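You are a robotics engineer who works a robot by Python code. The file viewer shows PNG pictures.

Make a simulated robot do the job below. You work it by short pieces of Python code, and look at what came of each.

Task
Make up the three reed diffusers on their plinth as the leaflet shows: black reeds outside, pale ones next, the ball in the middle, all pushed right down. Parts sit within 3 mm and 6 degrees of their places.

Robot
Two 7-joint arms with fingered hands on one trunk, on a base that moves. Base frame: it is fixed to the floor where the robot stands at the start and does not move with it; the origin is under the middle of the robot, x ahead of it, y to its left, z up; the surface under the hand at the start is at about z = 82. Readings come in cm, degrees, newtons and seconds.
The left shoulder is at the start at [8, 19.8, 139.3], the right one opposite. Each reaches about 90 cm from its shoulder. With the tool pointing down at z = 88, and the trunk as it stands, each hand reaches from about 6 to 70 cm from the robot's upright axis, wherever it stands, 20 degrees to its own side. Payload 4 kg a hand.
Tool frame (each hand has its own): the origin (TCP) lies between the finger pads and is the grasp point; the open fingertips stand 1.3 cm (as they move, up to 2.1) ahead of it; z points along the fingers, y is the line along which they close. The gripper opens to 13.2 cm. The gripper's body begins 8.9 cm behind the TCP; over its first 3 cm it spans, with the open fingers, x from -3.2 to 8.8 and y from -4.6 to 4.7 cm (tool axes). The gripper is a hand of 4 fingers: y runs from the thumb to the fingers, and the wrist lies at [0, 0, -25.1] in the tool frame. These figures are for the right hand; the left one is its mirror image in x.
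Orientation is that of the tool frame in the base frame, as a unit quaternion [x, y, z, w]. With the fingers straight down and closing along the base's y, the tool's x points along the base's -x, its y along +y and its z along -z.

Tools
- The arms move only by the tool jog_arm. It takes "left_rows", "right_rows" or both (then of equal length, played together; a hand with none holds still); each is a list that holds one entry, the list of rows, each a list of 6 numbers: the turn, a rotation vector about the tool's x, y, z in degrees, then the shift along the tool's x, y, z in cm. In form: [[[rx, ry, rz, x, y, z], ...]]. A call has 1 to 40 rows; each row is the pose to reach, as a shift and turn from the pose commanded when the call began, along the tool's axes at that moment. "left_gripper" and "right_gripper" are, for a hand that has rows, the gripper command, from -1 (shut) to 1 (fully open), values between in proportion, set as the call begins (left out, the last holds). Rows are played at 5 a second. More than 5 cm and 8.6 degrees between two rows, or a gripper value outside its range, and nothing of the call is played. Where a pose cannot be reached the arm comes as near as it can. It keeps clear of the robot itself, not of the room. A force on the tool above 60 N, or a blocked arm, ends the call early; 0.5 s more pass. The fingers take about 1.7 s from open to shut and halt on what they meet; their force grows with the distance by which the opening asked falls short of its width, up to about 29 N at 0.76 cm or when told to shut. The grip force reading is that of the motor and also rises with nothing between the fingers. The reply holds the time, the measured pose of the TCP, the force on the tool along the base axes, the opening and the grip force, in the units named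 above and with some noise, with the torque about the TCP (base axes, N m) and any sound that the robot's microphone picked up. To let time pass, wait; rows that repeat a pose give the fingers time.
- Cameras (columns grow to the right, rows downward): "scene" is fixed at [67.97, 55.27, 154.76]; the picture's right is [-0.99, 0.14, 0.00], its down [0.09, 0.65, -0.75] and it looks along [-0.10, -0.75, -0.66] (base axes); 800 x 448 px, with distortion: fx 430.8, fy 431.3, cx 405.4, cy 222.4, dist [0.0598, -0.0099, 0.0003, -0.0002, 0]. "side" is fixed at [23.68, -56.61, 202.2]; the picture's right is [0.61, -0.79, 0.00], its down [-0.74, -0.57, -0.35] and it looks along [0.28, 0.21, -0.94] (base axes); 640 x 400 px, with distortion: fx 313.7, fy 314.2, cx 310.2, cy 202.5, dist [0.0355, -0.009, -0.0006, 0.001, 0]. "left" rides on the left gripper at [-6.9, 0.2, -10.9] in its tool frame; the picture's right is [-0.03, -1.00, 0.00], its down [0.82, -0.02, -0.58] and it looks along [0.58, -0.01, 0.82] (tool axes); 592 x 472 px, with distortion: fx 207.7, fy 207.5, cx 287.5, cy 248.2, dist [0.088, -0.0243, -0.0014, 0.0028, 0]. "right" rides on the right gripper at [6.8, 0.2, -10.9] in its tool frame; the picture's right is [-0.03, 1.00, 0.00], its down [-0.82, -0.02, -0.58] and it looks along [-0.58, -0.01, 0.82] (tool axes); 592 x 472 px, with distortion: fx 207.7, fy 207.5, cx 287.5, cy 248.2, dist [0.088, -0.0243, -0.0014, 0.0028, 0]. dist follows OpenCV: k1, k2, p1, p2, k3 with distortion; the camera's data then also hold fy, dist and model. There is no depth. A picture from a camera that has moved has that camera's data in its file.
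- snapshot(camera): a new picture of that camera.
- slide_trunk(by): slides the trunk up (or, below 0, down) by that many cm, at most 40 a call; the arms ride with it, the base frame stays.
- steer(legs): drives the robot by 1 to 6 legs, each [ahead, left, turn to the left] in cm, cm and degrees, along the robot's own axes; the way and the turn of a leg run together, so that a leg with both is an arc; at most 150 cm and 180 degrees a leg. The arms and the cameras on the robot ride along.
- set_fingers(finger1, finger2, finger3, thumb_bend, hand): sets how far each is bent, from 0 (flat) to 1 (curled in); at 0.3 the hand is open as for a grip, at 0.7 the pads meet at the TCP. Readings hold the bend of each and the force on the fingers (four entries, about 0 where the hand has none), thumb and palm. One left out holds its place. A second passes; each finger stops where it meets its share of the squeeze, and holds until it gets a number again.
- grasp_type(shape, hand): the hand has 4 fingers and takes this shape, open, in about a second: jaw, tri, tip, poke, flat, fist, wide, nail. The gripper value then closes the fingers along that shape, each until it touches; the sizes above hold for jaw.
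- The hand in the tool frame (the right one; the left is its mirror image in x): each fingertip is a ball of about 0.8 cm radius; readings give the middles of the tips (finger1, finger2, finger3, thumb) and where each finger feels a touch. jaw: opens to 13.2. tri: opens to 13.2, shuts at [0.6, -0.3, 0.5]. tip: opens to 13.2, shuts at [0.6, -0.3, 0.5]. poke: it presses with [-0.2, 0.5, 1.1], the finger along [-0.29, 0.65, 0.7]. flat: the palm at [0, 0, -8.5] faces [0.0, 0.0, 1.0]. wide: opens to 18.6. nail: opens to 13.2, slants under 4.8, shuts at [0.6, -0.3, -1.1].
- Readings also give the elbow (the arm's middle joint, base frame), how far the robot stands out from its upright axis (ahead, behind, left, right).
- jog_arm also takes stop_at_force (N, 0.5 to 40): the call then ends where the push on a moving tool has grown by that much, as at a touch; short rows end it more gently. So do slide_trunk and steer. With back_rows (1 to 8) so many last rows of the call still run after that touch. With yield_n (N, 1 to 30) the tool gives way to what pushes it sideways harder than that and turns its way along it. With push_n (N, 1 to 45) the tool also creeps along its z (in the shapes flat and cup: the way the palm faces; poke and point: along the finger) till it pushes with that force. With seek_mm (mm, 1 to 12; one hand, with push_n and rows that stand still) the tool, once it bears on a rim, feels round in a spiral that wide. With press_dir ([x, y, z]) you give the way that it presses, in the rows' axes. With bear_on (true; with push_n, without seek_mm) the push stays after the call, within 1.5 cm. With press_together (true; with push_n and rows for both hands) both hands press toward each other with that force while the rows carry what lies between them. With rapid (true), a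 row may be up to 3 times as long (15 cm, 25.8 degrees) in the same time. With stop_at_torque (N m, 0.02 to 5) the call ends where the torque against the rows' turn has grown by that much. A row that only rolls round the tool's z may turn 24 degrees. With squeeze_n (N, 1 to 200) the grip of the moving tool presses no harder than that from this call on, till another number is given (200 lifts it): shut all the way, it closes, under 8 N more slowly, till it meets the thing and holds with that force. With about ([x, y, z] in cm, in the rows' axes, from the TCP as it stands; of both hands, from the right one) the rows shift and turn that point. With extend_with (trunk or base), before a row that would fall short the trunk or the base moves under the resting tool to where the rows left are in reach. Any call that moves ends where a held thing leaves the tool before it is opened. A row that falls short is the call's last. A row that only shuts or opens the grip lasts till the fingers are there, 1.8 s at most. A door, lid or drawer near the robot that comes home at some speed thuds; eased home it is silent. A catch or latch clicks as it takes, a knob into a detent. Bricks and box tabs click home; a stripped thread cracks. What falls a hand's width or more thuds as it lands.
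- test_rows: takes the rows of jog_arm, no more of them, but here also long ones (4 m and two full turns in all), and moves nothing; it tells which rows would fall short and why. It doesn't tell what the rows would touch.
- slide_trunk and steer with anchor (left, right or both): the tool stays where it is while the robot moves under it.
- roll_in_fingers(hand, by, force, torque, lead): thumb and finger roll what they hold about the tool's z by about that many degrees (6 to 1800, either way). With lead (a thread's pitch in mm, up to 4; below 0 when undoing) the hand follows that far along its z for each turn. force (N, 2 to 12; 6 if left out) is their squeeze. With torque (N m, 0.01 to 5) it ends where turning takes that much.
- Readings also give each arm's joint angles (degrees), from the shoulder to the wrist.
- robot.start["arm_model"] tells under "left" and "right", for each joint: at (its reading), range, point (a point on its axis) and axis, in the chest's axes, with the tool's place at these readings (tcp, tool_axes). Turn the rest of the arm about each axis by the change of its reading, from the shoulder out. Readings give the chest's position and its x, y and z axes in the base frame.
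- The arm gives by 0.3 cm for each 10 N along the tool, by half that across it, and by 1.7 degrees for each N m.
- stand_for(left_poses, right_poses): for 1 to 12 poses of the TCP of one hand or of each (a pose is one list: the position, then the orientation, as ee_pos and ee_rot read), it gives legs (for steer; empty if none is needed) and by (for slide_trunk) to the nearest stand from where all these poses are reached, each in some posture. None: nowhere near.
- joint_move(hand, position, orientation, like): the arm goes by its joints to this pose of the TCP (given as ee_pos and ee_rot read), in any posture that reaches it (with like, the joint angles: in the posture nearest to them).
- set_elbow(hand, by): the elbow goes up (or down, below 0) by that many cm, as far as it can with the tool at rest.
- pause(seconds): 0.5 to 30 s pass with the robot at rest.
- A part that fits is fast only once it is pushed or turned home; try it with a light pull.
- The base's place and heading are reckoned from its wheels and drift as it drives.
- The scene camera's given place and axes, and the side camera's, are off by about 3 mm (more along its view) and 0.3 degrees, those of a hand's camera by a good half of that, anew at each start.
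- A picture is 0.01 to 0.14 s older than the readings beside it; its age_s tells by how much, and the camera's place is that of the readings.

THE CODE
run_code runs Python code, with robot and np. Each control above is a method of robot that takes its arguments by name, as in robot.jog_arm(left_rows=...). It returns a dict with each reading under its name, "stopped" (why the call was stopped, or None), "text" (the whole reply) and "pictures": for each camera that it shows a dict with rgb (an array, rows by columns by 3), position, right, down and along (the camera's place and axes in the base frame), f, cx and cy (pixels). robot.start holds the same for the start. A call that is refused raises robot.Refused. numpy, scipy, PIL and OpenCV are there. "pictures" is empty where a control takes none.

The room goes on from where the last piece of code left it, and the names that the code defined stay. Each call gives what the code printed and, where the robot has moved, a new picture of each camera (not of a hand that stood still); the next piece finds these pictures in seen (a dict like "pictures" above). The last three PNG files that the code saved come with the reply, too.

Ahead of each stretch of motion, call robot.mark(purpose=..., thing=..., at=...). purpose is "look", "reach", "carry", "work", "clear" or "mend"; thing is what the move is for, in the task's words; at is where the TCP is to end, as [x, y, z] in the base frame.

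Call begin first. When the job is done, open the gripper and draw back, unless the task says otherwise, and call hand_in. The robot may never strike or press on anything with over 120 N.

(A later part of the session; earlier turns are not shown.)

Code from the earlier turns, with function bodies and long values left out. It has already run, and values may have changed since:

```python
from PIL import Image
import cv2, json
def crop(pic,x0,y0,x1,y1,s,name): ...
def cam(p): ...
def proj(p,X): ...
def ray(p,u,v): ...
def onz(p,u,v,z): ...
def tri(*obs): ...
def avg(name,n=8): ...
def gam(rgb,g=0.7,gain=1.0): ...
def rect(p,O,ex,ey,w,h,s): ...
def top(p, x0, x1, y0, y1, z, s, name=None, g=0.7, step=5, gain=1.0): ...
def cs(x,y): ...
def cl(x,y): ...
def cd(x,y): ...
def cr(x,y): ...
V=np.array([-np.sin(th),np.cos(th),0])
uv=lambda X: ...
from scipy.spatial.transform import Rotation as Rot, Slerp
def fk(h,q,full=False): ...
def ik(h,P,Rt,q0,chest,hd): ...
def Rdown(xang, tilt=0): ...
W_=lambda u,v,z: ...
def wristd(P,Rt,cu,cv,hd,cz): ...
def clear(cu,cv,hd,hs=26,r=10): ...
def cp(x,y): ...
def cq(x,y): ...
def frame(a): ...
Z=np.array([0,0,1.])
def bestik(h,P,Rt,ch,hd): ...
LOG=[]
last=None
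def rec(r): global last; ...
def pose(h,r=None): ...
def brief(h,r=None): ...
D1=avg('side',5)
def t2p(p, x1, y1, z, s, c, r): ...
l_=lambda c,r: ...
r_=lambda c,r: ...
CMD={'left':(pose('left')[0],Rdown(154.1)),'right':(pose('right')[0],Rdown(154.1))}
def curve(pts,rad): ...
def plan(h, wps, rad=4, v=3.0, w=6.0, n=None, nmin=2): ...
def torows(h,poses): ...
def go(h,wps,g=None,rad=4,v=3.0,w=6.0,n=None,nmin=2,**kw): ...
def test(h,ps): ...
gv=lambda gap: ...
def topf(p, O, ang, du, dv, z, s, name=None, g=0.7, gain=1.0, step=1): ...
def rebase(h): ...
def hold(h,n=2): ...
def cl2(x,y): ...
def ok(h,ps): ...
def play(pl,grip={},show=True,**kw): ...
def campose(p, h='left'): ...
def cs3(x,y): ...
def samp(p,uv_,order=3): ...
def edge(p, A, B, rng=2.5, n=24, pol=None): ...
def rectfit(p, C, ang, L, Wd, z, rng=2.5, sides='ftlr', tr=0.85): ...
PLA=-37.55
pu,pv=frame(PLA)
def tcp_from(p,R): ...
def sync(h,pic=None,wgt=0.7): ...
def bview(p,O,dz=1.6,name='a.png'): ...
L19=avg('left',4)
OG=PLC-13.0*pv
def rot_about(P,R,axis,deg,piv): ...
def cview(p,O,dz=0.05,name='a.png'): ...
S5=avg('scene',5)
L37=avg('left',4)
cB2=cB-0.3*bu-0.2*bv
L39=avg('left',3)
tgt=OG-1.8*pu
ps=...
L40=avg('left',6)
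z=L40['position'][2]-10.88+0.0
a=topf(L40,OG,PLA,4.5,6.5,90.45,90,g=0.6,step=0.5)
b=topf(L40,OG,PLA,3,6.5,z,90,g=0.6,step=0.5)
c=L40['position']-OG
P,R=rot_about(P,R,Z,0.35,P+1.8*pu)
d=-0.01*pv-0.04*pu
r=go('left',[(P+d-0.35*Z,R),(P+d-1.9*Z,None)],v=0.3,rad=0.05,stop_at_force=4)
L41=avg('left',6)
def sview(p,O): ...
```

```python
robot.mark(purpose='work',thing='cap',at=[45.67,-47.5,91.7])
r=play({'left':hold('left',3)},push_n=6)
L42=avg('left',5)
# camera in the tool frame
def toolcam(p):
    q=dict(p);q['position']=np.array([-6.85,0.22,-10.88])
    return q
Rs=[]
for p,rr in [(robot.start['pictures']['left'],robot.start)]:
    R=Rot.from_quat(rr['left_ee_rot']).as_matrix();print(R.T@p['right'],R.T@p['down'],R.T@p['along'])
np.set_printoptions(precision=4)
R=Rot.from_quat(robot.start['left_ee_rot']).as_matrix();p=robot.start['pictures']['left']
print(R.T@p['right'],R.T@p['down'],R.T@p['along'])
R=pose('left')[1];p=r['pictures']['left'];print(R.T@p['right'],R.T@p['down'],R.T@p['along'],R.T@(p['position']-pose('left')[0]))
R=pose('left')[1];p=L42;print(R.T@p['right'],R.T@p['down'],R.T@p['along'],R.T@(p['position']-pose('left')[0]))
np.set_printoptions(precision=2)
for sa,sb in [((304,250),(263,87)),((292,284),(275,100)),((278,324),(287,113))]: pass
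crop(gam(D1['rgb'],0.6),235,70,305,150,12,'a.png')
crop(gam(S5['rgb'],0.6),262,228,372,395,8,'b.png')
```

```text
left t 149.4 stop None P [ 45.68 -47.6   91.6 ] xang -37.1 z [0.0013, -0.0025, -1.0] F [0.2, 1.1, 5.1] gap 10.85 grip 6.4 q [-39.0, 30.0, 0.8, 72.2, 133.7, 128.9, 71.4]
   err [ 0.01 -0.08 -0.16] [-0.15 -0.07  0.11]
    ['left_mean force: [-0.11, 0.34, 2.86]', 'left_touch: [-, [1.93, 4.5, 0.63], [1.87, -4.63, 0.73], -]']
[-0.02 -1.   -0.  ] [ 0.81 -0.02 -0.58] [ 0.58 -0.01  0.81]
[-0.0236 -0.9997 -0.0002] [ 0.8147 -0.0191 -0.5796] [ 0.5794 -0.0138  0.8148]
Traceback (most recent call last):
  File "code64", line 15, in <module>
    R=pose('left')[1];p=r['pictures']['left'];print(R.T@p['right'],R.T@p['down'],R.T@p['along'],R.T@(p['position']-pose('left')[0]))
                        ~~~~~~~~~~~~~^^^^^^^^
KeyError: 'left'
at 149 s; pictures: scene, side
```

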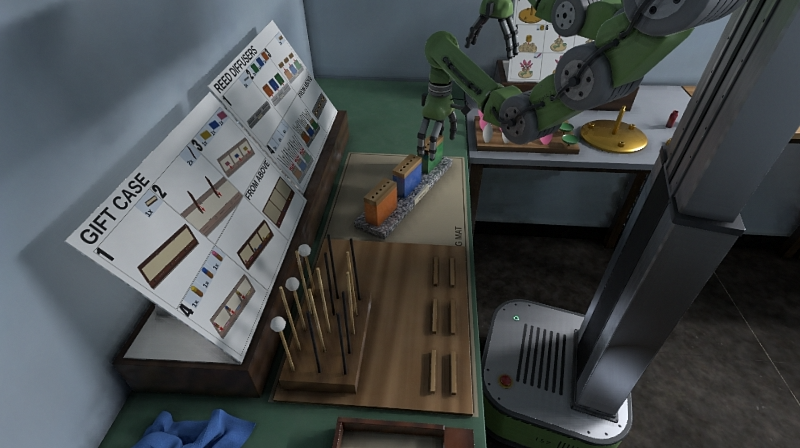

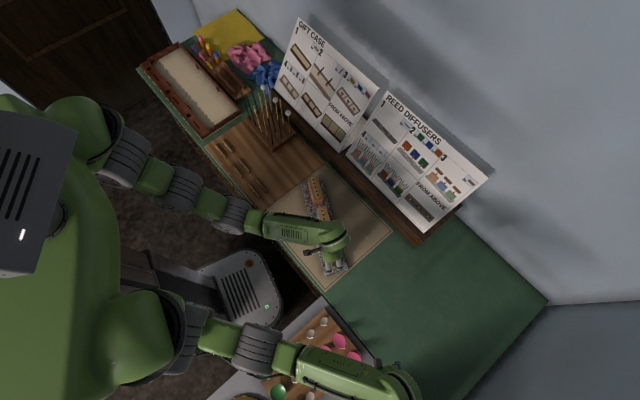

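```python
pics={k:v for k,v in globals().items() if k[0]=='L' and k[1:].isdigit() and isinstance(v,dict)}
Ps=[];Rr=[];RD={}
for k,p in pics.items():
    best=min([l for l in LOG if 'left_ee_pos' in l]+[robot.start],key=lambda l:np.linalg.norm(tcp_from(p,pose('left',l)[1])-pose('left',l)[0]))
    P,R=pose('left',best);RD[k]=best
    Ps.append(R.T@(p['position']-P));Rr.append(cam(p)[0]@R)
Ps=np.array(Ps);print(Ps.mean(0),Ps.std(0),len(Ps))
RCT=Rot.from_matrix(np.array(Rr)).mean().as_matrix();print(np.round(RCT,4).tolist(),np.degrees((Rot.from_matrix(np.array(Rr))*Rot.from_matrix(RCT).inv()).as_rotvec()).std(0))
CAMT=Ps.mean(0)
def tcam(p,C=None,R=None):
    q=dict(p);q['position']=CAMT if C is None else C;R=RCT if R is None else R;q['right'],q['down'],q['along']=R;return q
def sph(p,c,r,n=40):
    C=np.array(p['position']);d=np.array(c)-C;D=np.linalg.norm(d);d/=D;a=np.cross(d,[0,1,0.1]);a/=np.linalg.norm(a);b=np.cross(d,a)
    t=np.linspace(0,2*np.pi,n)[:,None];return proj(p,C+d*(D*D-r*r)/D+r*np.sqrt(D*D-r*r)/D*(a*np.cos(t)+b*np.sin(t)))
def zoom(p,x0,y0,x1,y1,s,g=0.6,gain=1.0):
    im=gam(p['rgb'],g,gain);M=np.array([[s,0,-(x0-0.5)*s-0.5],[0,s,-(y0-0.5)*s-0.5]],float)
    out=cv2.warpAffine(im,M,(int((x1-x0)*s),int((y1-y0)*s)),flags=cv2.INTER_CUBIC)
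    f=lambda q:(np.asarray(q)-[x0-0.5,y0-0.5])*s-0.5
    return out,f
ims=[]
for k in ('L32','L25','L40'):
    p=tcam(pics[k]);im,f=zoom(p,140,175,440,285,4.5,0.5)
    gp=RD[k]['left_finger_gap']/2+0.8;print(k,RD[k]['left_fingertips'])
    for t in RD[k]['left_fingertips']:
        for q in f(sph(p,t,0.8)): cv2.circle(im,(int(round(q[0])),int(round(q[1]))),1,(255,255,0),-1)
    ims.append(im)
Image.fromarray(np.vstack(ims)).save('c.png')
crop(gam(D1['rgb'],0.6),235,70,305,150,12,'a.png')
crop(gam(S5['rgb'],0.6),262,228,372,395,8,'b.png')
```

```text
[ -6.876    0.2338 -10.8579] [0.0966 0.0953 0.0746] 43
[[-0.0251, -0.9997, 0.0], [0.8157, -0.0205, -0.5781], [0.5779, -0.0145, 0.816]] [0.1476 0.081  0.087 ]
L32 [[-1.77, 3.15, 0.56], [1.84, 3.07, 0.49], [1.83, -3.1, 0.49], [-1.72, -3.15, 0.45]]
L25 [[-1.75, 3.01, 0.56], [1.78, 3.07, 0.45], [1.76, -3.15, 0.51], [-1.82, -3.1, 0.52]]
L40 [[-1.78, 6.22, 0.74], [1.85, 5.22, 0.76], [1.83, -5.1, 0.68], [-1.93, -6.18, 0.55]]
at 149 s; pictures: c.png, a.png, b.png
```

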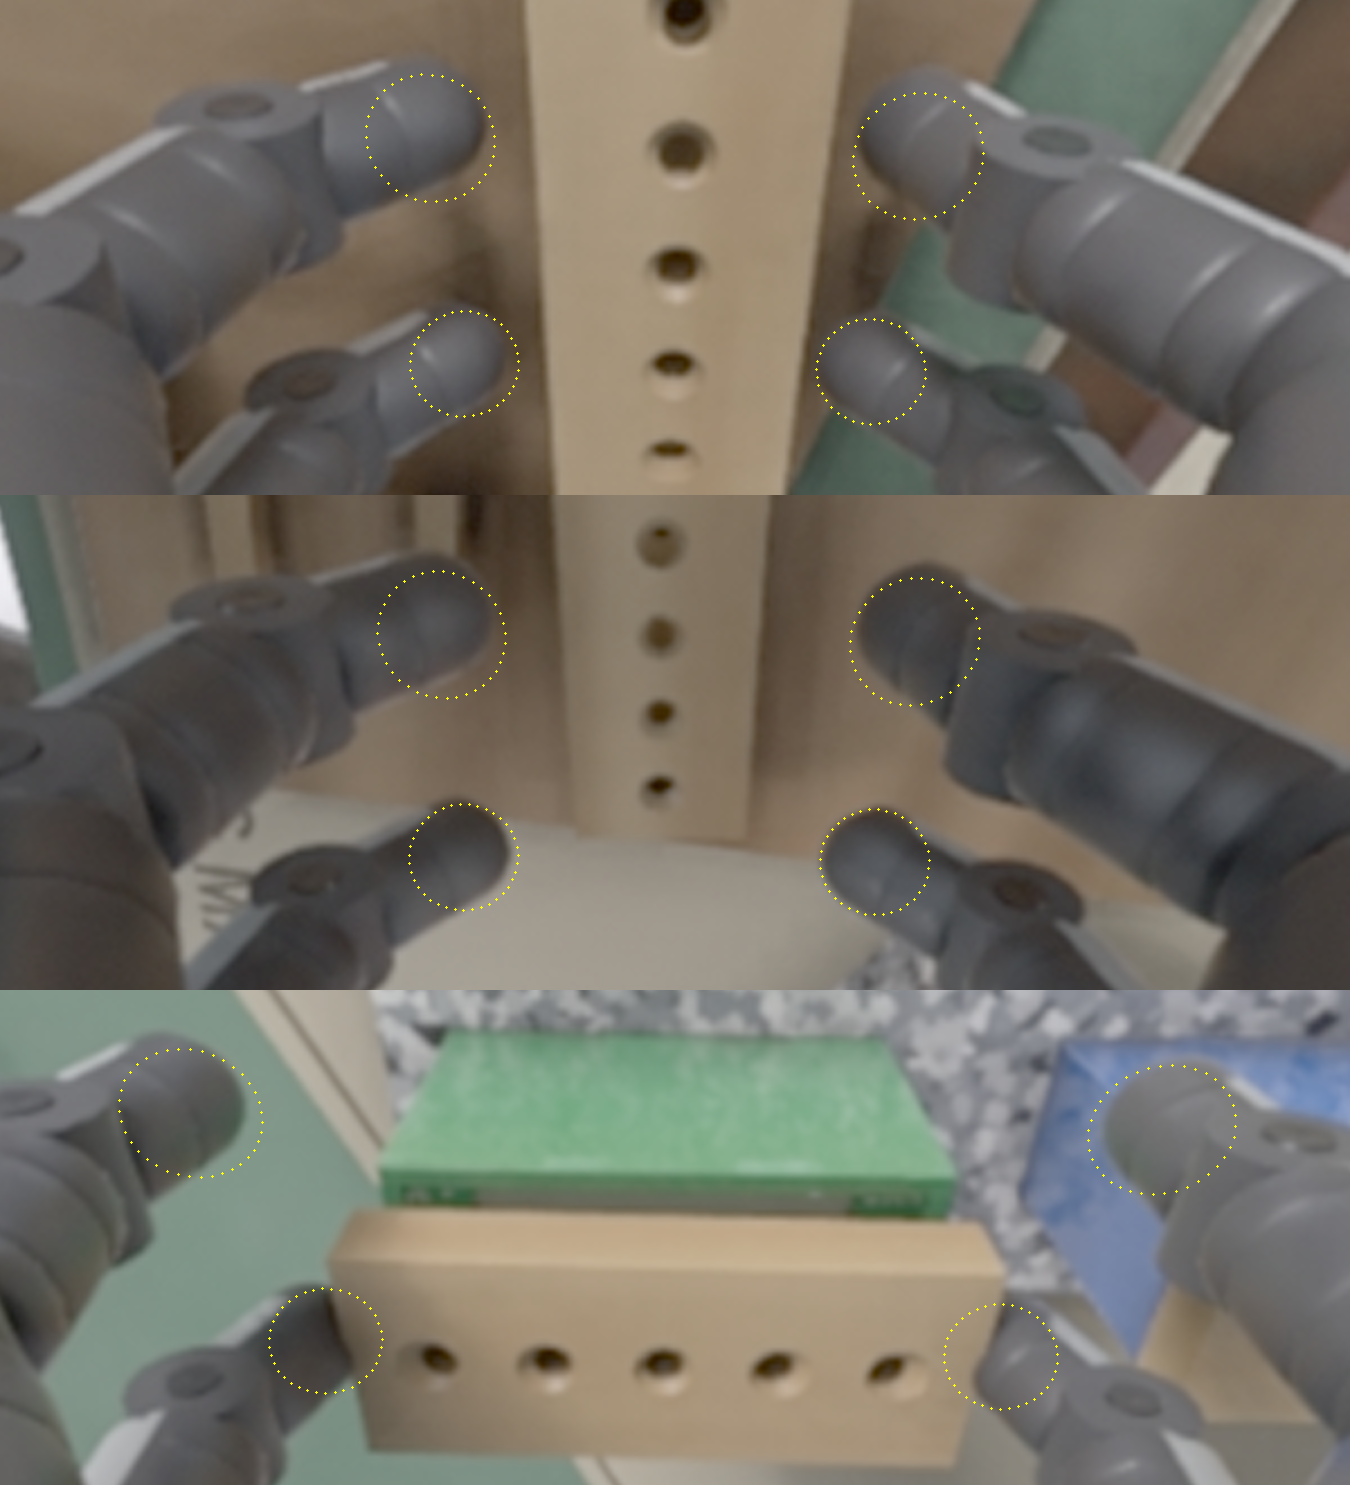

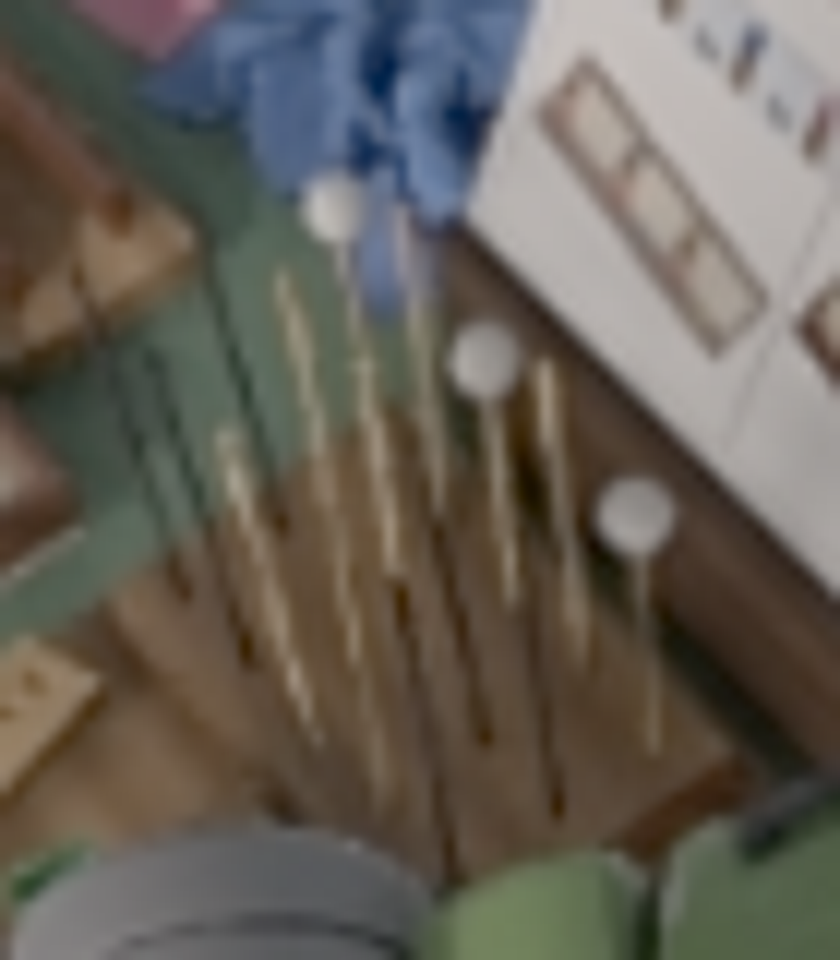

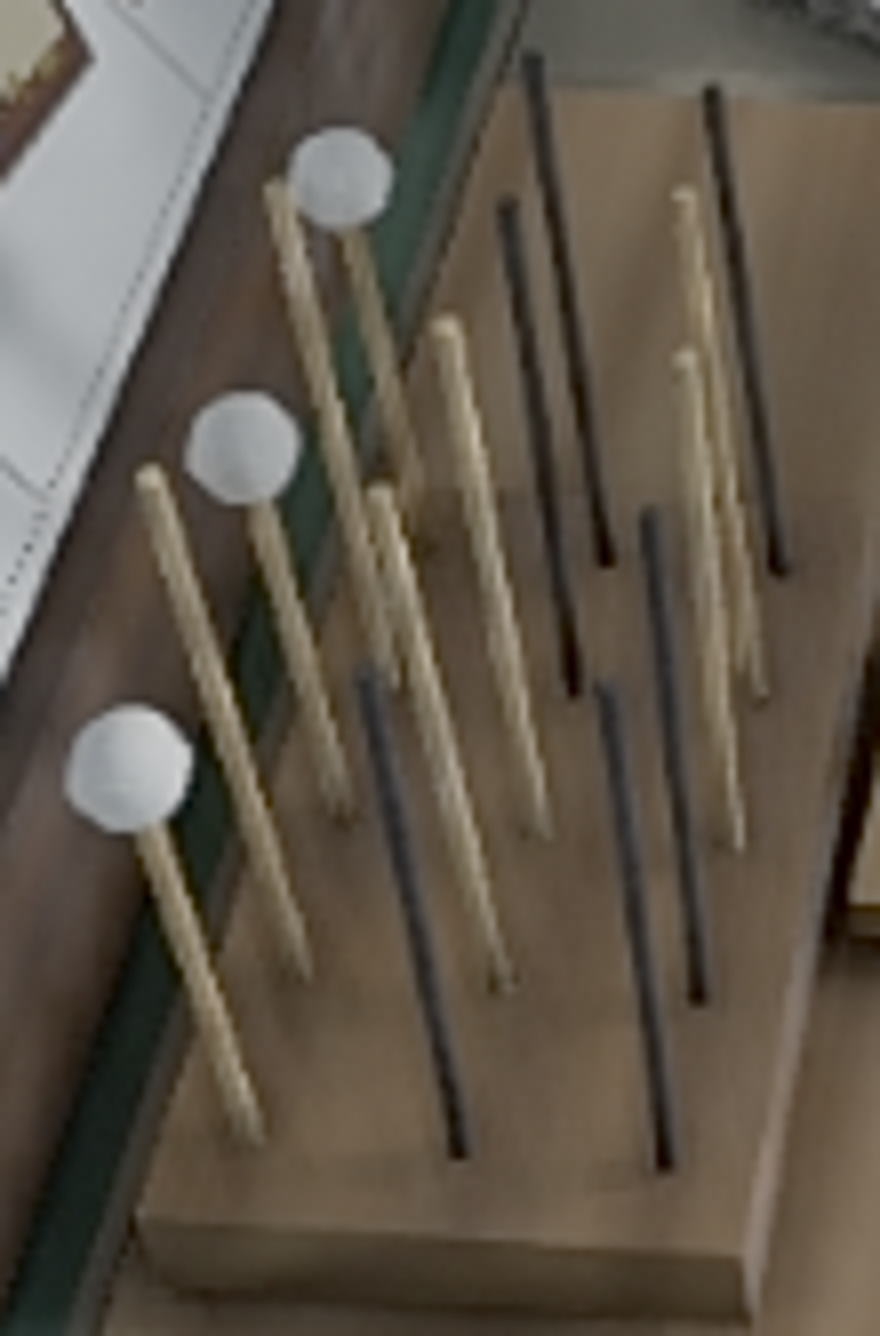

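```python
DCAM=np.array([0.27,0.0,0.12]);CAMR=CAMT+DCAM
def fix(p):
    if p.get('fixed'): return p
    q=dict(p);R=cam(p)[0].T@RCT;q['position']=np.array(p['position'])+R@DCAM;q['fixed']=True;q['R']=R;q['tcp']=q['position']-R@CAMR;return q
def look(n=5): return fix(avg('left',n))
sS=lambda x,y:(S5,262+x/8-.5,228+y/8-.5);sD=lambda x,y:(D1,235+x/12-.5,70+y/12-.5)
tops={'f1':((712,92),(400,585)),'f2':((683,194),(322,430)),'f3':((683,358),(228,432)),'f4':((651,512),(148,348)),'f5':((609,688),(76,268)),
'm1':((532,58),(505,520)),'m2':((506,204),(432,505)),'m3':((445,323),(365,360)),'m4':((380,490),(283,272)),'m5':((369,672),(203,238)),
'b1':((340,178),(635,516)),'b2':((274,186),(545,362)),'b3':((243,448),(487,359)),'b4':((149,472),(400,208)),'b5':((129,768),(337,205))}
bases={'f1':(779,568),'f2':(759,692),'f3':(737,843),'f4':(697,997),'f5':(665,1162),'m1':(606,560),'m2':(573,690),'m3':(543,830),'m4':(505,985),'m5':(458,1153),'b1':(425,545),'b3':(343,815),'b4':(303,975),'b5':(253,1138)}
for k,(a,b) in tops.items():
    X,e=tri(sS(*a),sD(*b));B=onz(*sS(*bases[k]),86.15) if k in bases else None
    print(k,X,e,'base',B, 'top on 103.15',onz(*sS(*a),103.15))
for k in ('b1','b3','b5'):
    X,e=tri(sS(*tops[k][0]),sD(*tops[k][1]));print(k,np.linalg.norm(X-S5['position']))
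print(tri(sS(779,568),sD(445,880)),tri(sS(606,560),sD(557,812)),tri(sS(573,690),sD(485,738)),tri(sS(697,997),sD(247,660)),tri(sS(665,1162),sD(182,592)))
a=topf(fix(L19),W_(72.7,22.5,0),-12.4,7,11,85.9,45,g=0.6);b=topf(fix(L37),W_(72.7,22.5,0),-12.4,7,11,85.9,45,g=0.6)
Image.fromarray(np.vstack([a,b])).save('a.png')
```

```text
f1 [ 69.8804  -0.673  102.7837] [0.01, 0.01] base [69.5511 -0.8714 86.15  ] top on 103.15 [ 69.8545  -0.2714 103.15  ]
f2 [ 71.1507   3.9242 104.6382] [0.68, 0.68] base [70.2447  2.8573 86.15  ] top on 103.15 [ 70.5941   2.7853 103.15  ]
f3 [ 70.7986   7.2319 102.9359] [0.03, 0.03] base [70.9721  7.0748 86.15  ] top on 103.15 [ 70.7627   7.4434 103.15  ]
f4 [ 71.555   11.2582 103.0847] [0.04, 0.04] base [72.0436 10.9835 86.15  ] top on 103.15 [ 71.5114  11.3339 103.15  ]
f5 [ 72.4669  15.2093 102.9932] [0.07, 0.07] base [72.8691 14.8737 86.15  ] top on 103.15 [ 72.3854  15.3637 103.15  ]
m1 [ 73.6592  -1.9055 103.1238] [0.07, 0.07] base [73.8404 -1.7442 86.15  ] top on 103.15 [ 73.7208  -1.9167 103.15  ]
m2 [ 73.9742   1.1749 101.5087] [0.53, 0.53] base [74.7037  2.1531 86.15  ] top on 103.15 [ 74.2784   2.5607 103.15  ]
m3 [ 75.5466   5.5965 102.9472] [0.03, 0.03] base [75.4372  6.0672 86.15  ] top on 103.15 [ 75.4899   5.8062 103.15  ]
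m4 [ 76.6238   9.8978 102.9473] [0.07, 0.07] base [76.2916 10.0563 86.15  ] top on 103.15 [ 76.6552  10.0407 103.15  ]
m5 [ 76.7238  13.5118 101.9421] [0.21, 0.21] base [77.2647 14.015  86.15  ] top on 103.15 [ 76.7197  14.3699 103.15  ]
b1 [78.4331 -2.9204 99.0828] [0.08, 0.08] base [78.3417 -2.8802 86.15  ] top on 103.15 [ 77.742   1.286 103.15 ]
b2 [ 79.1288   1.0634 102.8724] [0.03, 0.03] base None top on 103.15 [ 79.1028   1.3328 103.15  ]
b3 [80.1837  4.8854 99.0355] [0.04, 0.04] base [80.0605  4.97   86.15  ] top on 103.15 [ 79.3172   8.5863 103.15  ]
b4 [ 81.0316   8.6827 102.7831] [0.13, 0.13] base [80.772   9.1354 86.15  ] top on 103.15 [ 81.0679   8.942  103.15  ]
b5 [81.8213 12.8243 99.1321] [0.04, 0.04] base [81.6321 13.0081 86.15  ] top on 103.15 [ 80.8589  15.8716 103.15  ]
b1 81.21299167711096
b3 76.11178446634165
b5 71.32991257578864
(array([69.3675, -0.652 , 86.3105]), [0.19, 0.19]) (array([73.8512, -1.8463, 86.0274]), [0.0, 0.0]) (array([74.66  ,  2.1181, 86.0725]), [0.05, 0.05]) (array([71.9381, 10.9908, 86.0867]), [0.12, 0.12]) (array([72.7441, 14.8286, 85.9739]), [0.14, 0.14])
at 149 s; pictures: a.png
```

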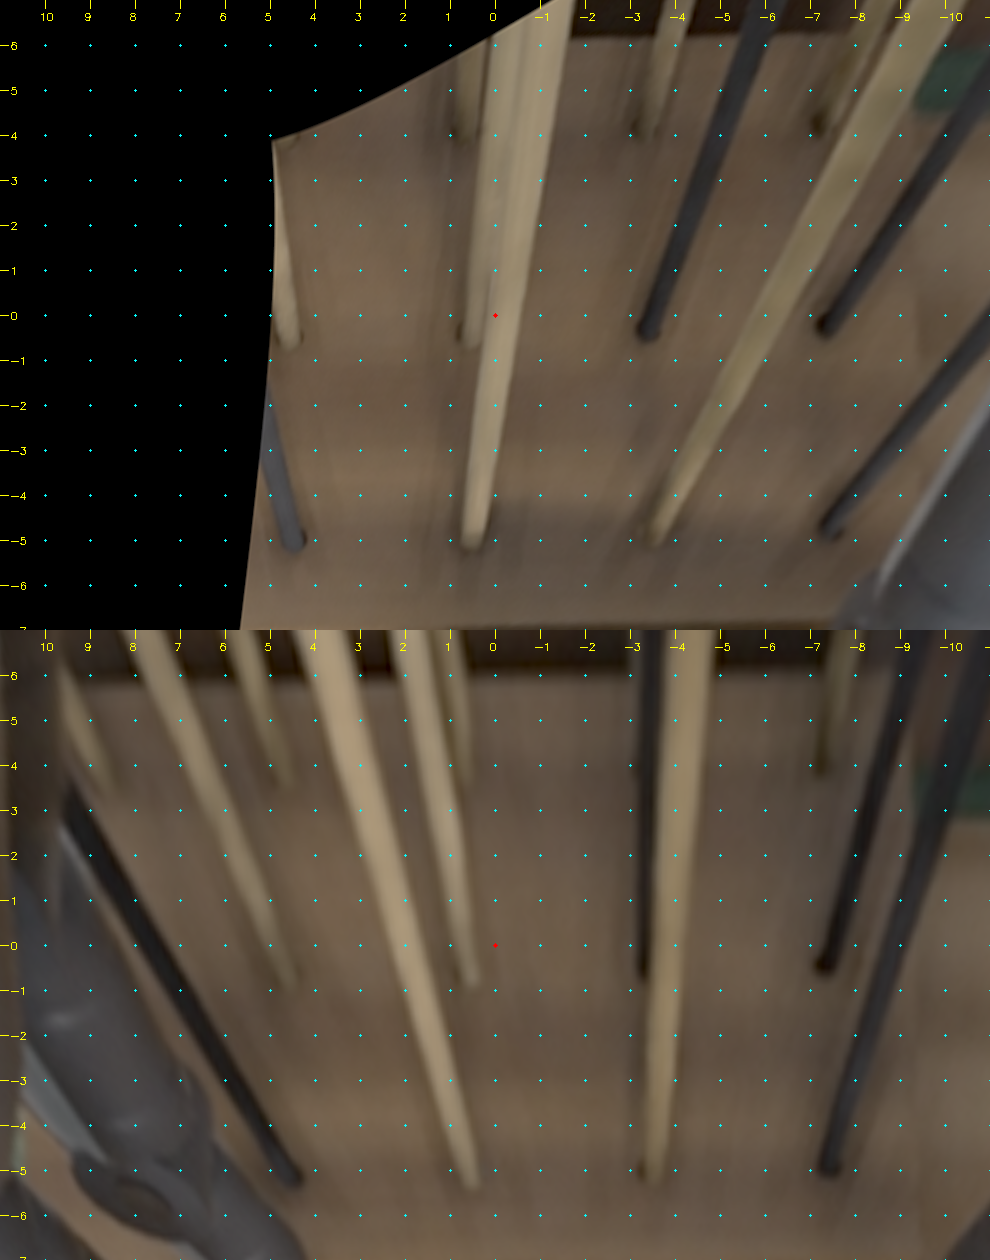

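```python
np.set_printoptions(precision=2)
def o2h(X):
    q=uv(X);return W_(q[0]-0.05-0.0125*(q[1]-18),q[1]+1.0,q[2]-0.3)
TOP={k:o2h(onz(*sS(*a),99.08 if k in('b1','b3','b5') else 102.95)) for k,(a,b) in tops.items()}
BASE={r_+str(i+1):W_(72.7+uu-0.015*(4*(i-2)),23.1+4*(i-2),85.7) for r_,uu in (('f',-4.8),('m',-0.3),('b',4.2)) for i in range(5)}
for k in TOP: print(k,uv(TOP[k]),uv(TOP[k]-BASE[k]))
ORDER=['m5','m4','b5','b4','f5','f4','m3','b3','f3','m2','m1','b2','b1','f2','f1']
LEFT=set(ORDER);PLACED=[]
bend=lambda gap:0.7-0.4*gap/13.2
RS=Rdown(-102.4)
k='m5';hov=TOP[k]+1.8*V+2.8*Z
robot.mark(purpose='clear',thing='cap',at=[45.7,-47.6,95])
r=rec(robot.set_fingers(finger2=0.375,finger3=0.375,hand='left'))
r=rec(robot.slide_trunk(by=3.2));brief('left');print(r['trunk travel left (down, up)'])
CMD['left']=(pose('left')[0],Rdown(-37.2));CMD['right']=(pose('right')[0],CMD['right'][1])
robot.mark(purpose='reach',thing='black reed',at=[float(x) for x in hov])
ps=plan('left',[([48,-44,99],None),([60,-18,106.5],Rdown(-75)),(hov+[-3,-6,2.2],RS),(hov,RS)],rad=8,v=3.4)
print(len(ps))
if ok('left',ps): r=play({'left':ps},{'left':gv(1.7)})
```

```text
f1 [ 68.33  15.53 102.65] [ 0.31  0.43 16.95]
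f2 [ 68.36  18.68 102.65] [ 0.4  -0.42 16.95]
f3 [ 67.46  23.29 102.65] [-0.44  0.19 16.95]
f4 [ 67.31  27.26 102.65] [-0.53  0.16 16.95]
f5 [ 67.24  31.4  102.65] [-0.54  0.3  16.95]
m1 [ 72.49  14.75 102.65] [-0.03 -0.35 16.95]
m2 [ 72.01  19.26 102.65] [-0.45  0.16 16.95]
m3 [ 72.46  22.7  102.65] [ 0.06 -0.4  16.95]
m4 [ 72.63  27.1  102.65] [ 0.29  0.   16.95]
m5 [ 71.71  31.36 102.65] [-0.57  0.26 16.95]
b1 [77.32 14.96 98.78] [ 0.3  -0.14 13.08]
b2 [ 77.01  19.09 102.65] [ 0.05 -0.01 16.95]
b3 [77.19 23.01 98.78] [ 0.29 -0.09 13.08]
b4 [ 77.2   26.98 102.65] [ 0.36 -0.12 16.95]
b5 [77.02 31.05 98.78] [ 0.24 -0.05 13.08]
left t 151.3 stop None P [ 45.66 -47.46  93.73] xang -37.1 z [-0.0038, 0.0013, -1.0] F [-0.3, 1.0, -0.3] gap 10.91 grip 0.0 q [-38.8, 29.9, 1.0, 72.0, 133.6, 129.1, 71.2]
[-84.0, 0.0]
28
left t 157.8 stop None P [ 77.33  16.78 105.27] xang -102.6 z [0.0, 0.0, -1.0] F [-1.3, -0.3, 0.3] gap 1.68 grip 0.1 q [45.0, 29.5, 50.2, 19.6, 137.2, 123.3, -74.5]
   err [ 0.17 -0.21 -0.18] [ 0.    0.   -0.19]
at 158 s; pictures: scene, right, left, side
```

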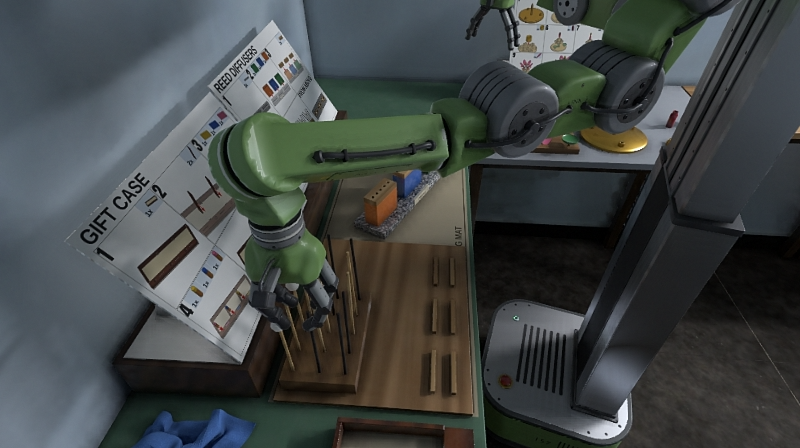

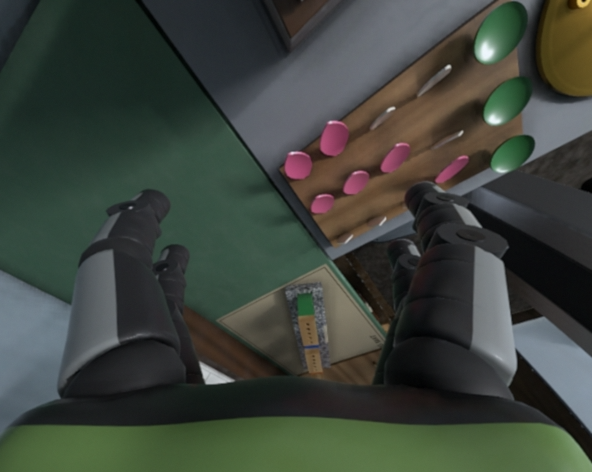

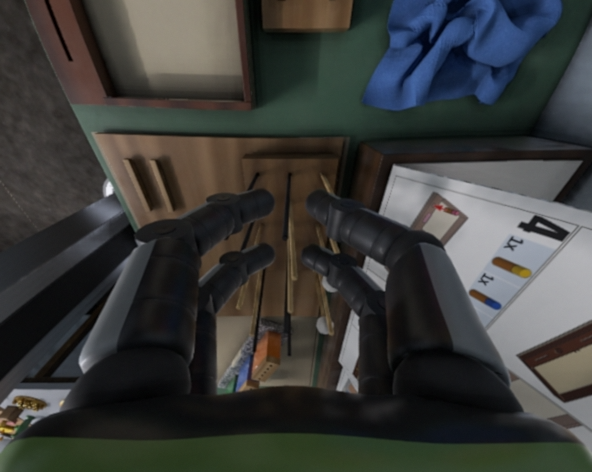

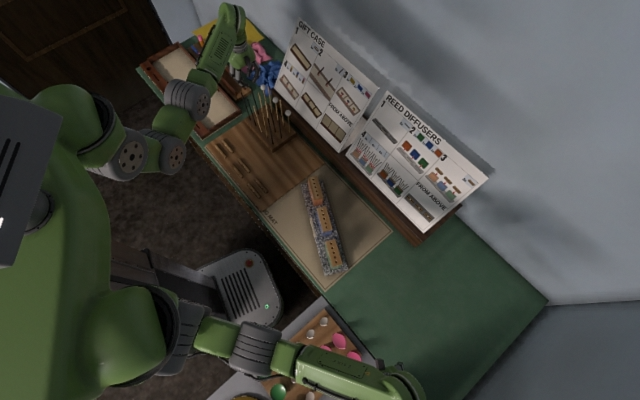

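```python
def grid(im,f,x0,y0,x1,y1,st=5):
    for x in range(int(np.ceil(x0/st)*st),int(x1),st):
        c=int(round(f([x,0])[0]));cv2.line(im,(c,0),(c,6),(255,255,0),1);cv2.putText(im,str(x),(c-11,17),0,0.35,(255,255,0),1)
    for y in range(int(np.ceil(y0/st)*st),int(y1),st):
        c=int(round(f([0,y])[1]));cv2.line(im,(0,c),(6,c),(255,255,0),1);cv2.putText(im,str(y),(8,c+4),0,0.35,(255,255,0),1)
def dot(im,f,q,col=(255,0,0),r=2):
    for a in np.atleast_2d(f(q)): cv2.circle(im,(int(round(a[0])),int(round(a[1]))),r,col,-1)
def stretch(p,x0,y0,x1,y1,s,g=0.7):
    sub=np.asarray(p['rgb'])[max(int(y0),0):int(y1),max(int(x0),0):int(x1)]
    return zoom(p,x0,y0,x1,y1,s,g,235/max(np.percentile(sub.max(2),99.5),20))
A0=look(6)
q=proj(A0,TOP[k]);print(q,proj(A0,BASE[k]))
x0,y0,x1,y1=240,160,340,300
im,f=stretch(A0,x0,y0,x1,y1,8);grid(im,f,x0,y0,x1,y1,10)
for kk in LEFT: dot(im,f,proj(A0,TOP[kk]));dot(im,f,proj(A0,BASE[kk]),(0,255,255))
for t in last['left_fingertips']: dot(im,f,sph(tcam(A0,CAMR),t,0.75),(255,255,0),1)
Image.fromarray(im).save('a.png')
S6=avg('scene',4);crop(gam(S6['rgb'],0.55),245,270,365,390,7,'b.png')
```

```text
[286.01 234.79] [291.03 173.32]
at 158 s; pictures: a.png, b.png
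```

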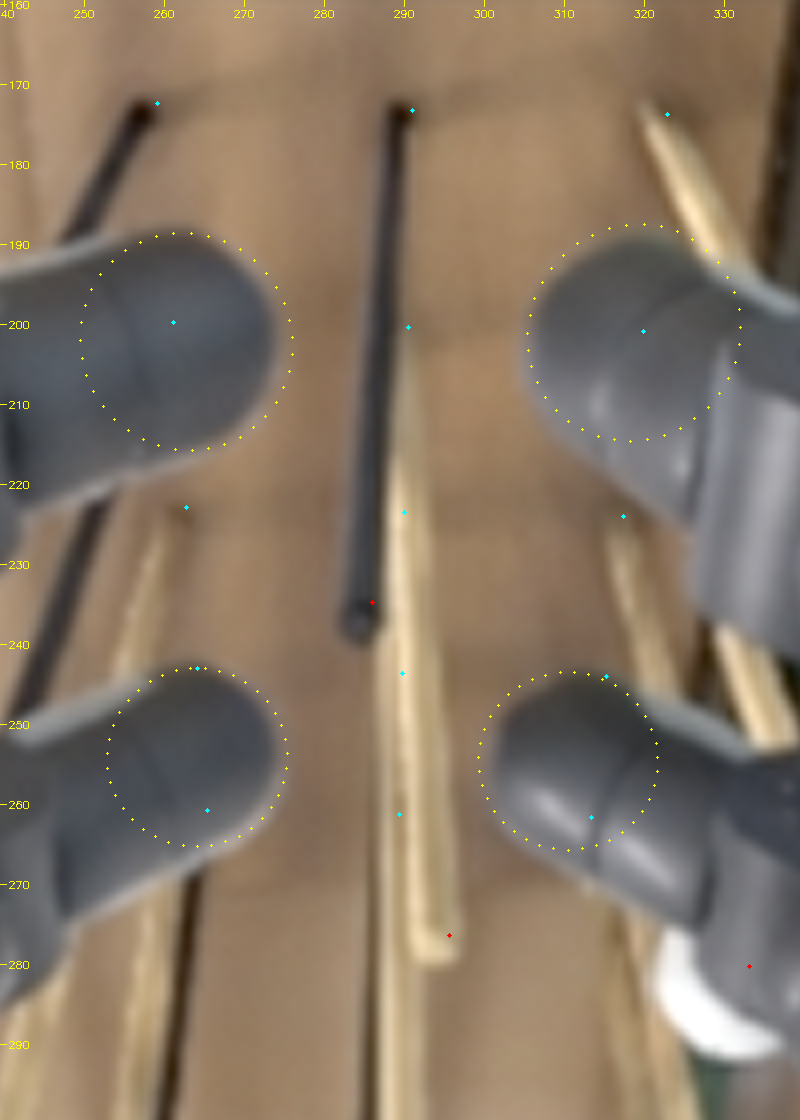

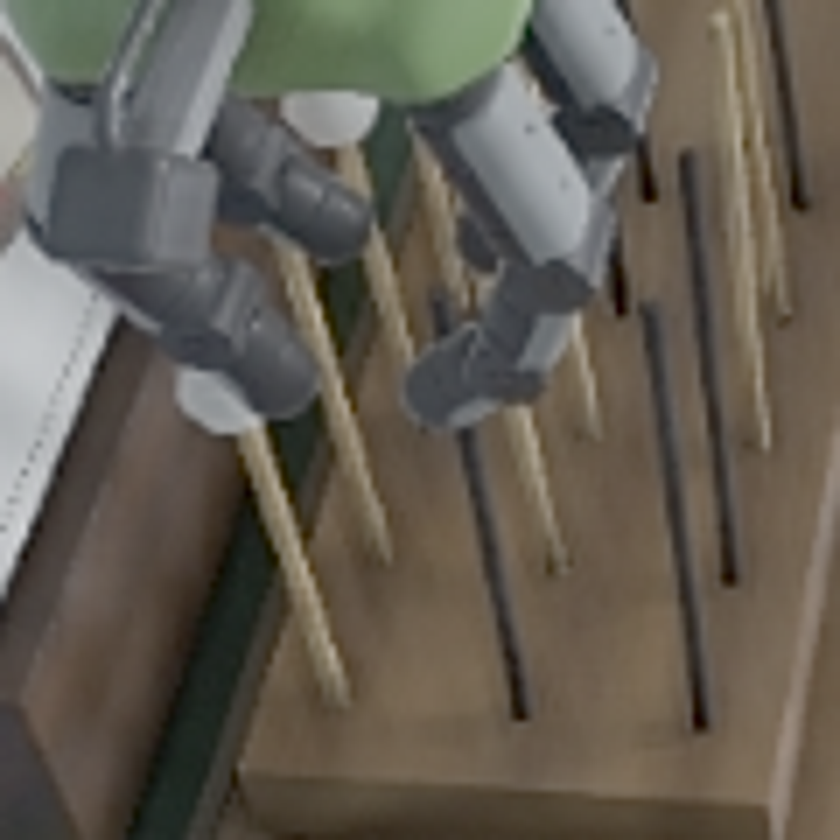

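```python
ZT=102.65
Xt=onz(A0,284.6,237.5,ZT);print(Xt,uv(Xt-TOP[k]),A0['tcp'],pose('left')[0])
Xb=onz(A0,289.6,173.8,85.7);print(uv(Xb-BASE[k]),uv(Xt-Xb))
GP=np.array([1.8,0.0,0.5])
def rel_target(A,X,toolpt,Rn=None):
    # commanded pose that puts tool point on X (X measured in picture A)
    P,R=CMD['left'];Rn=R if Rn is None else Rn
    Rreal=Rn@R.T@A['R']
    return P+(X-Rreal@toolpt-A['tcp']),Rn
Xg=Xt+(Xb-Xt)*1.1/16.95
sync_off=A0['tcp']-CMD['left'][0];print(sync_off)
Pn,Rn=rel_target(A0,Xg,GP)
robot.mark(purpose='reach',thing='black reed',at=[float(x) for x in Xg-RS@GP])
P=CMD['left'][0]
r=go('left',[([Pn[0],Pn[1],P[2]-0.8],Rn),(Pn,Rn)],v=1.2,rad=0.5)
A1=look(5)
x0,y0,x1,y1=240,160,340,300
im,f=stretch(A1,x0,y0,x1,y1,7);grid(im,f,x0,y0,x1,y1,10)
dot(im,f,proj(A1,Xt));dot(im,f,proj(A1,Xb),(0,255,255));dot(im,f,proj(tcam(A1,CAMR),GP),(0,255,0));dot(im,f,proj(tcam(A1,CAMR),GP-[0,0,1.1]),(255,0,255))
S6=avg('scene',4);im2,_=zoom(S6,262,285,362,385,7,0.55)
o=np.zeros((980,1400,3),np.uint8);o[:,:700]=im;o[:700,700:]=im2;Image.fromarray(o).save('a.png')
```

```text
[ 76.61  15.01 102.65] [-0.1  -0.25  0.  ] [ 77.27  16.83 105.34] [ 77.33  16.78 105.27]
[-0.2  -0.07  0.  ] [-0.48  0.09 16.95]
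[ 0.12 -0.16 -0.11]
left t 159.0 stop None P [ 77.09  16.91 102.11] xang -102.6 z [-0.0028, 0.0003, -1.0] F [0.3, 0.4, -0.2] gap 1.68 grip 0.0 q [45.2, 29.0, 45.9, 21.3, 139.9, 118.6, -71.9]
   err [ 0.17 -0.01 -0.04] [ 0.02  0.16 -0.19]
at 159 s; pictures: scene, left, side, a.png
```

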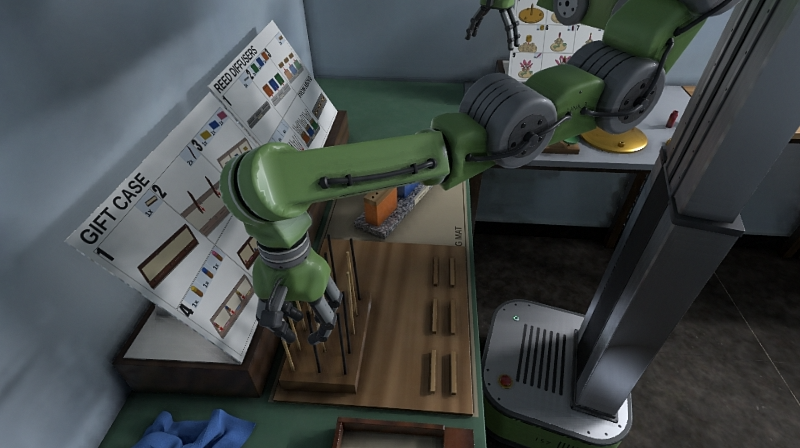

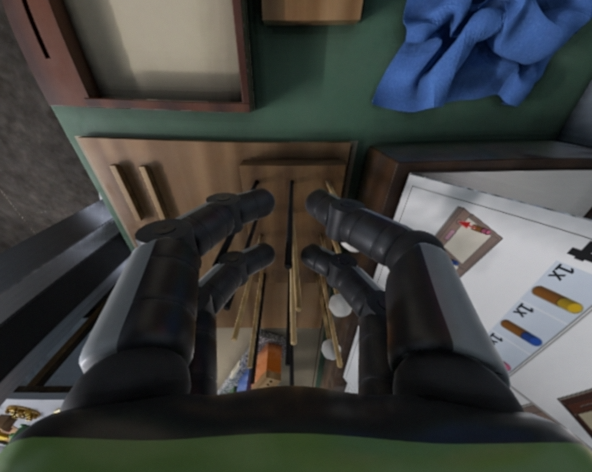

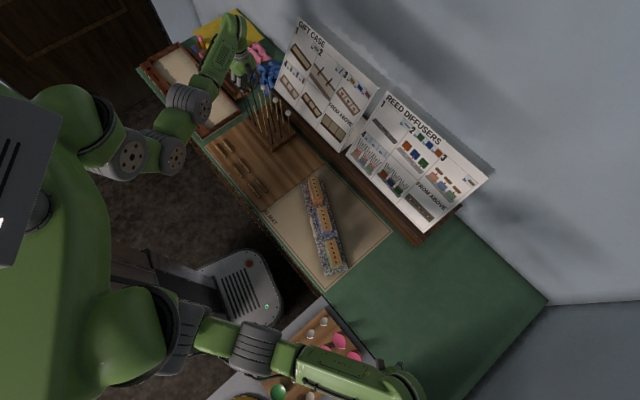

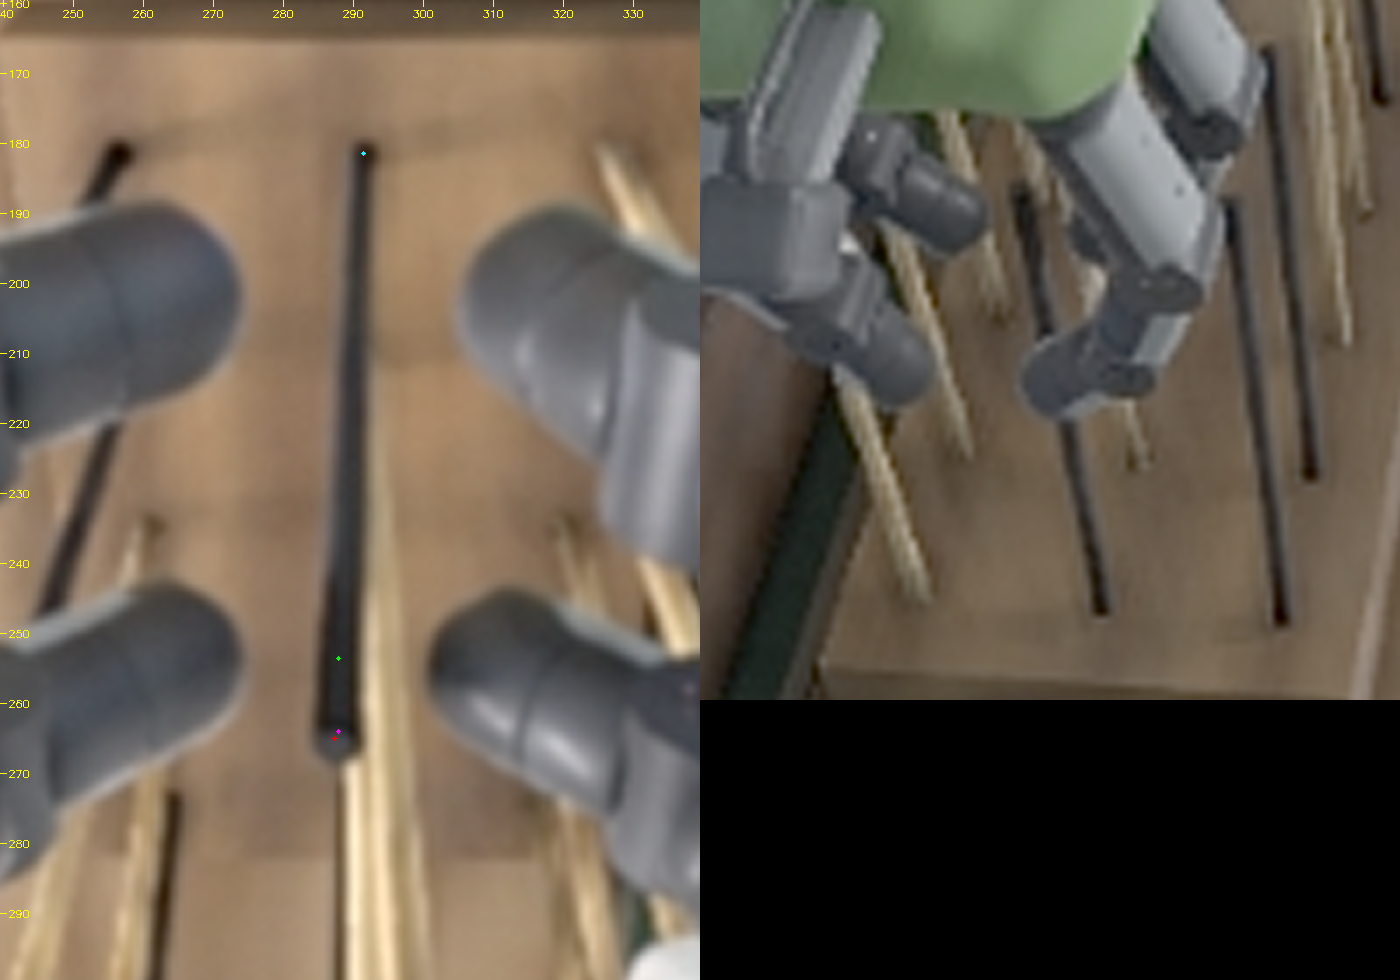

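```python
def fingers(**kw):
    r=rec(robot.set_fingers(hand='left',**kw))
    print('bend',r['left_bend'],'forces',r['left_finger forces'],'tips',r['left_fingertips'][1:3],'touch',r.get('left_touch'),'F',r['left_wrist_force'],r['stopped'])
    return r
r=fingers(finger2=0.72,finger3=0.72)
A2=look(5)
im,f=stretch(A2,x0,y0,x1,y1,7);grid(im,f,x0,y0,x1,y1,10)
dot(im,f,proj(A2,Xt));dot(im,f,proj(A2,Xb),(0,255,255));dot(im,f,proj(tcam(A2,CAMR),GP),(0,255,0))
S6=avg('scene',4);im2,_=zoom(S6,262,285,362,385,7,0.55)
o=np.zeros((980,1400,3),np.uint8);o[:,:700]=im;o[:700,700:]=im2;Image.fromarray(o).save('a.png')
```

```text
bend [0.65, 0.7, 0.7, 0.65] forces [0.0, 5.4, 5.4, 0.0, 0.1, 0.1] tips [[1.76, 0.83, 0.4], [1.84, -0.86, 0.52]] touch [None, [1.84, 0.21, 0.36], [1.8, -0.29, 0.49], None] F [0.0, -0.5, 0.8] None
at 160 s; pictures: scene, side, a.png
```

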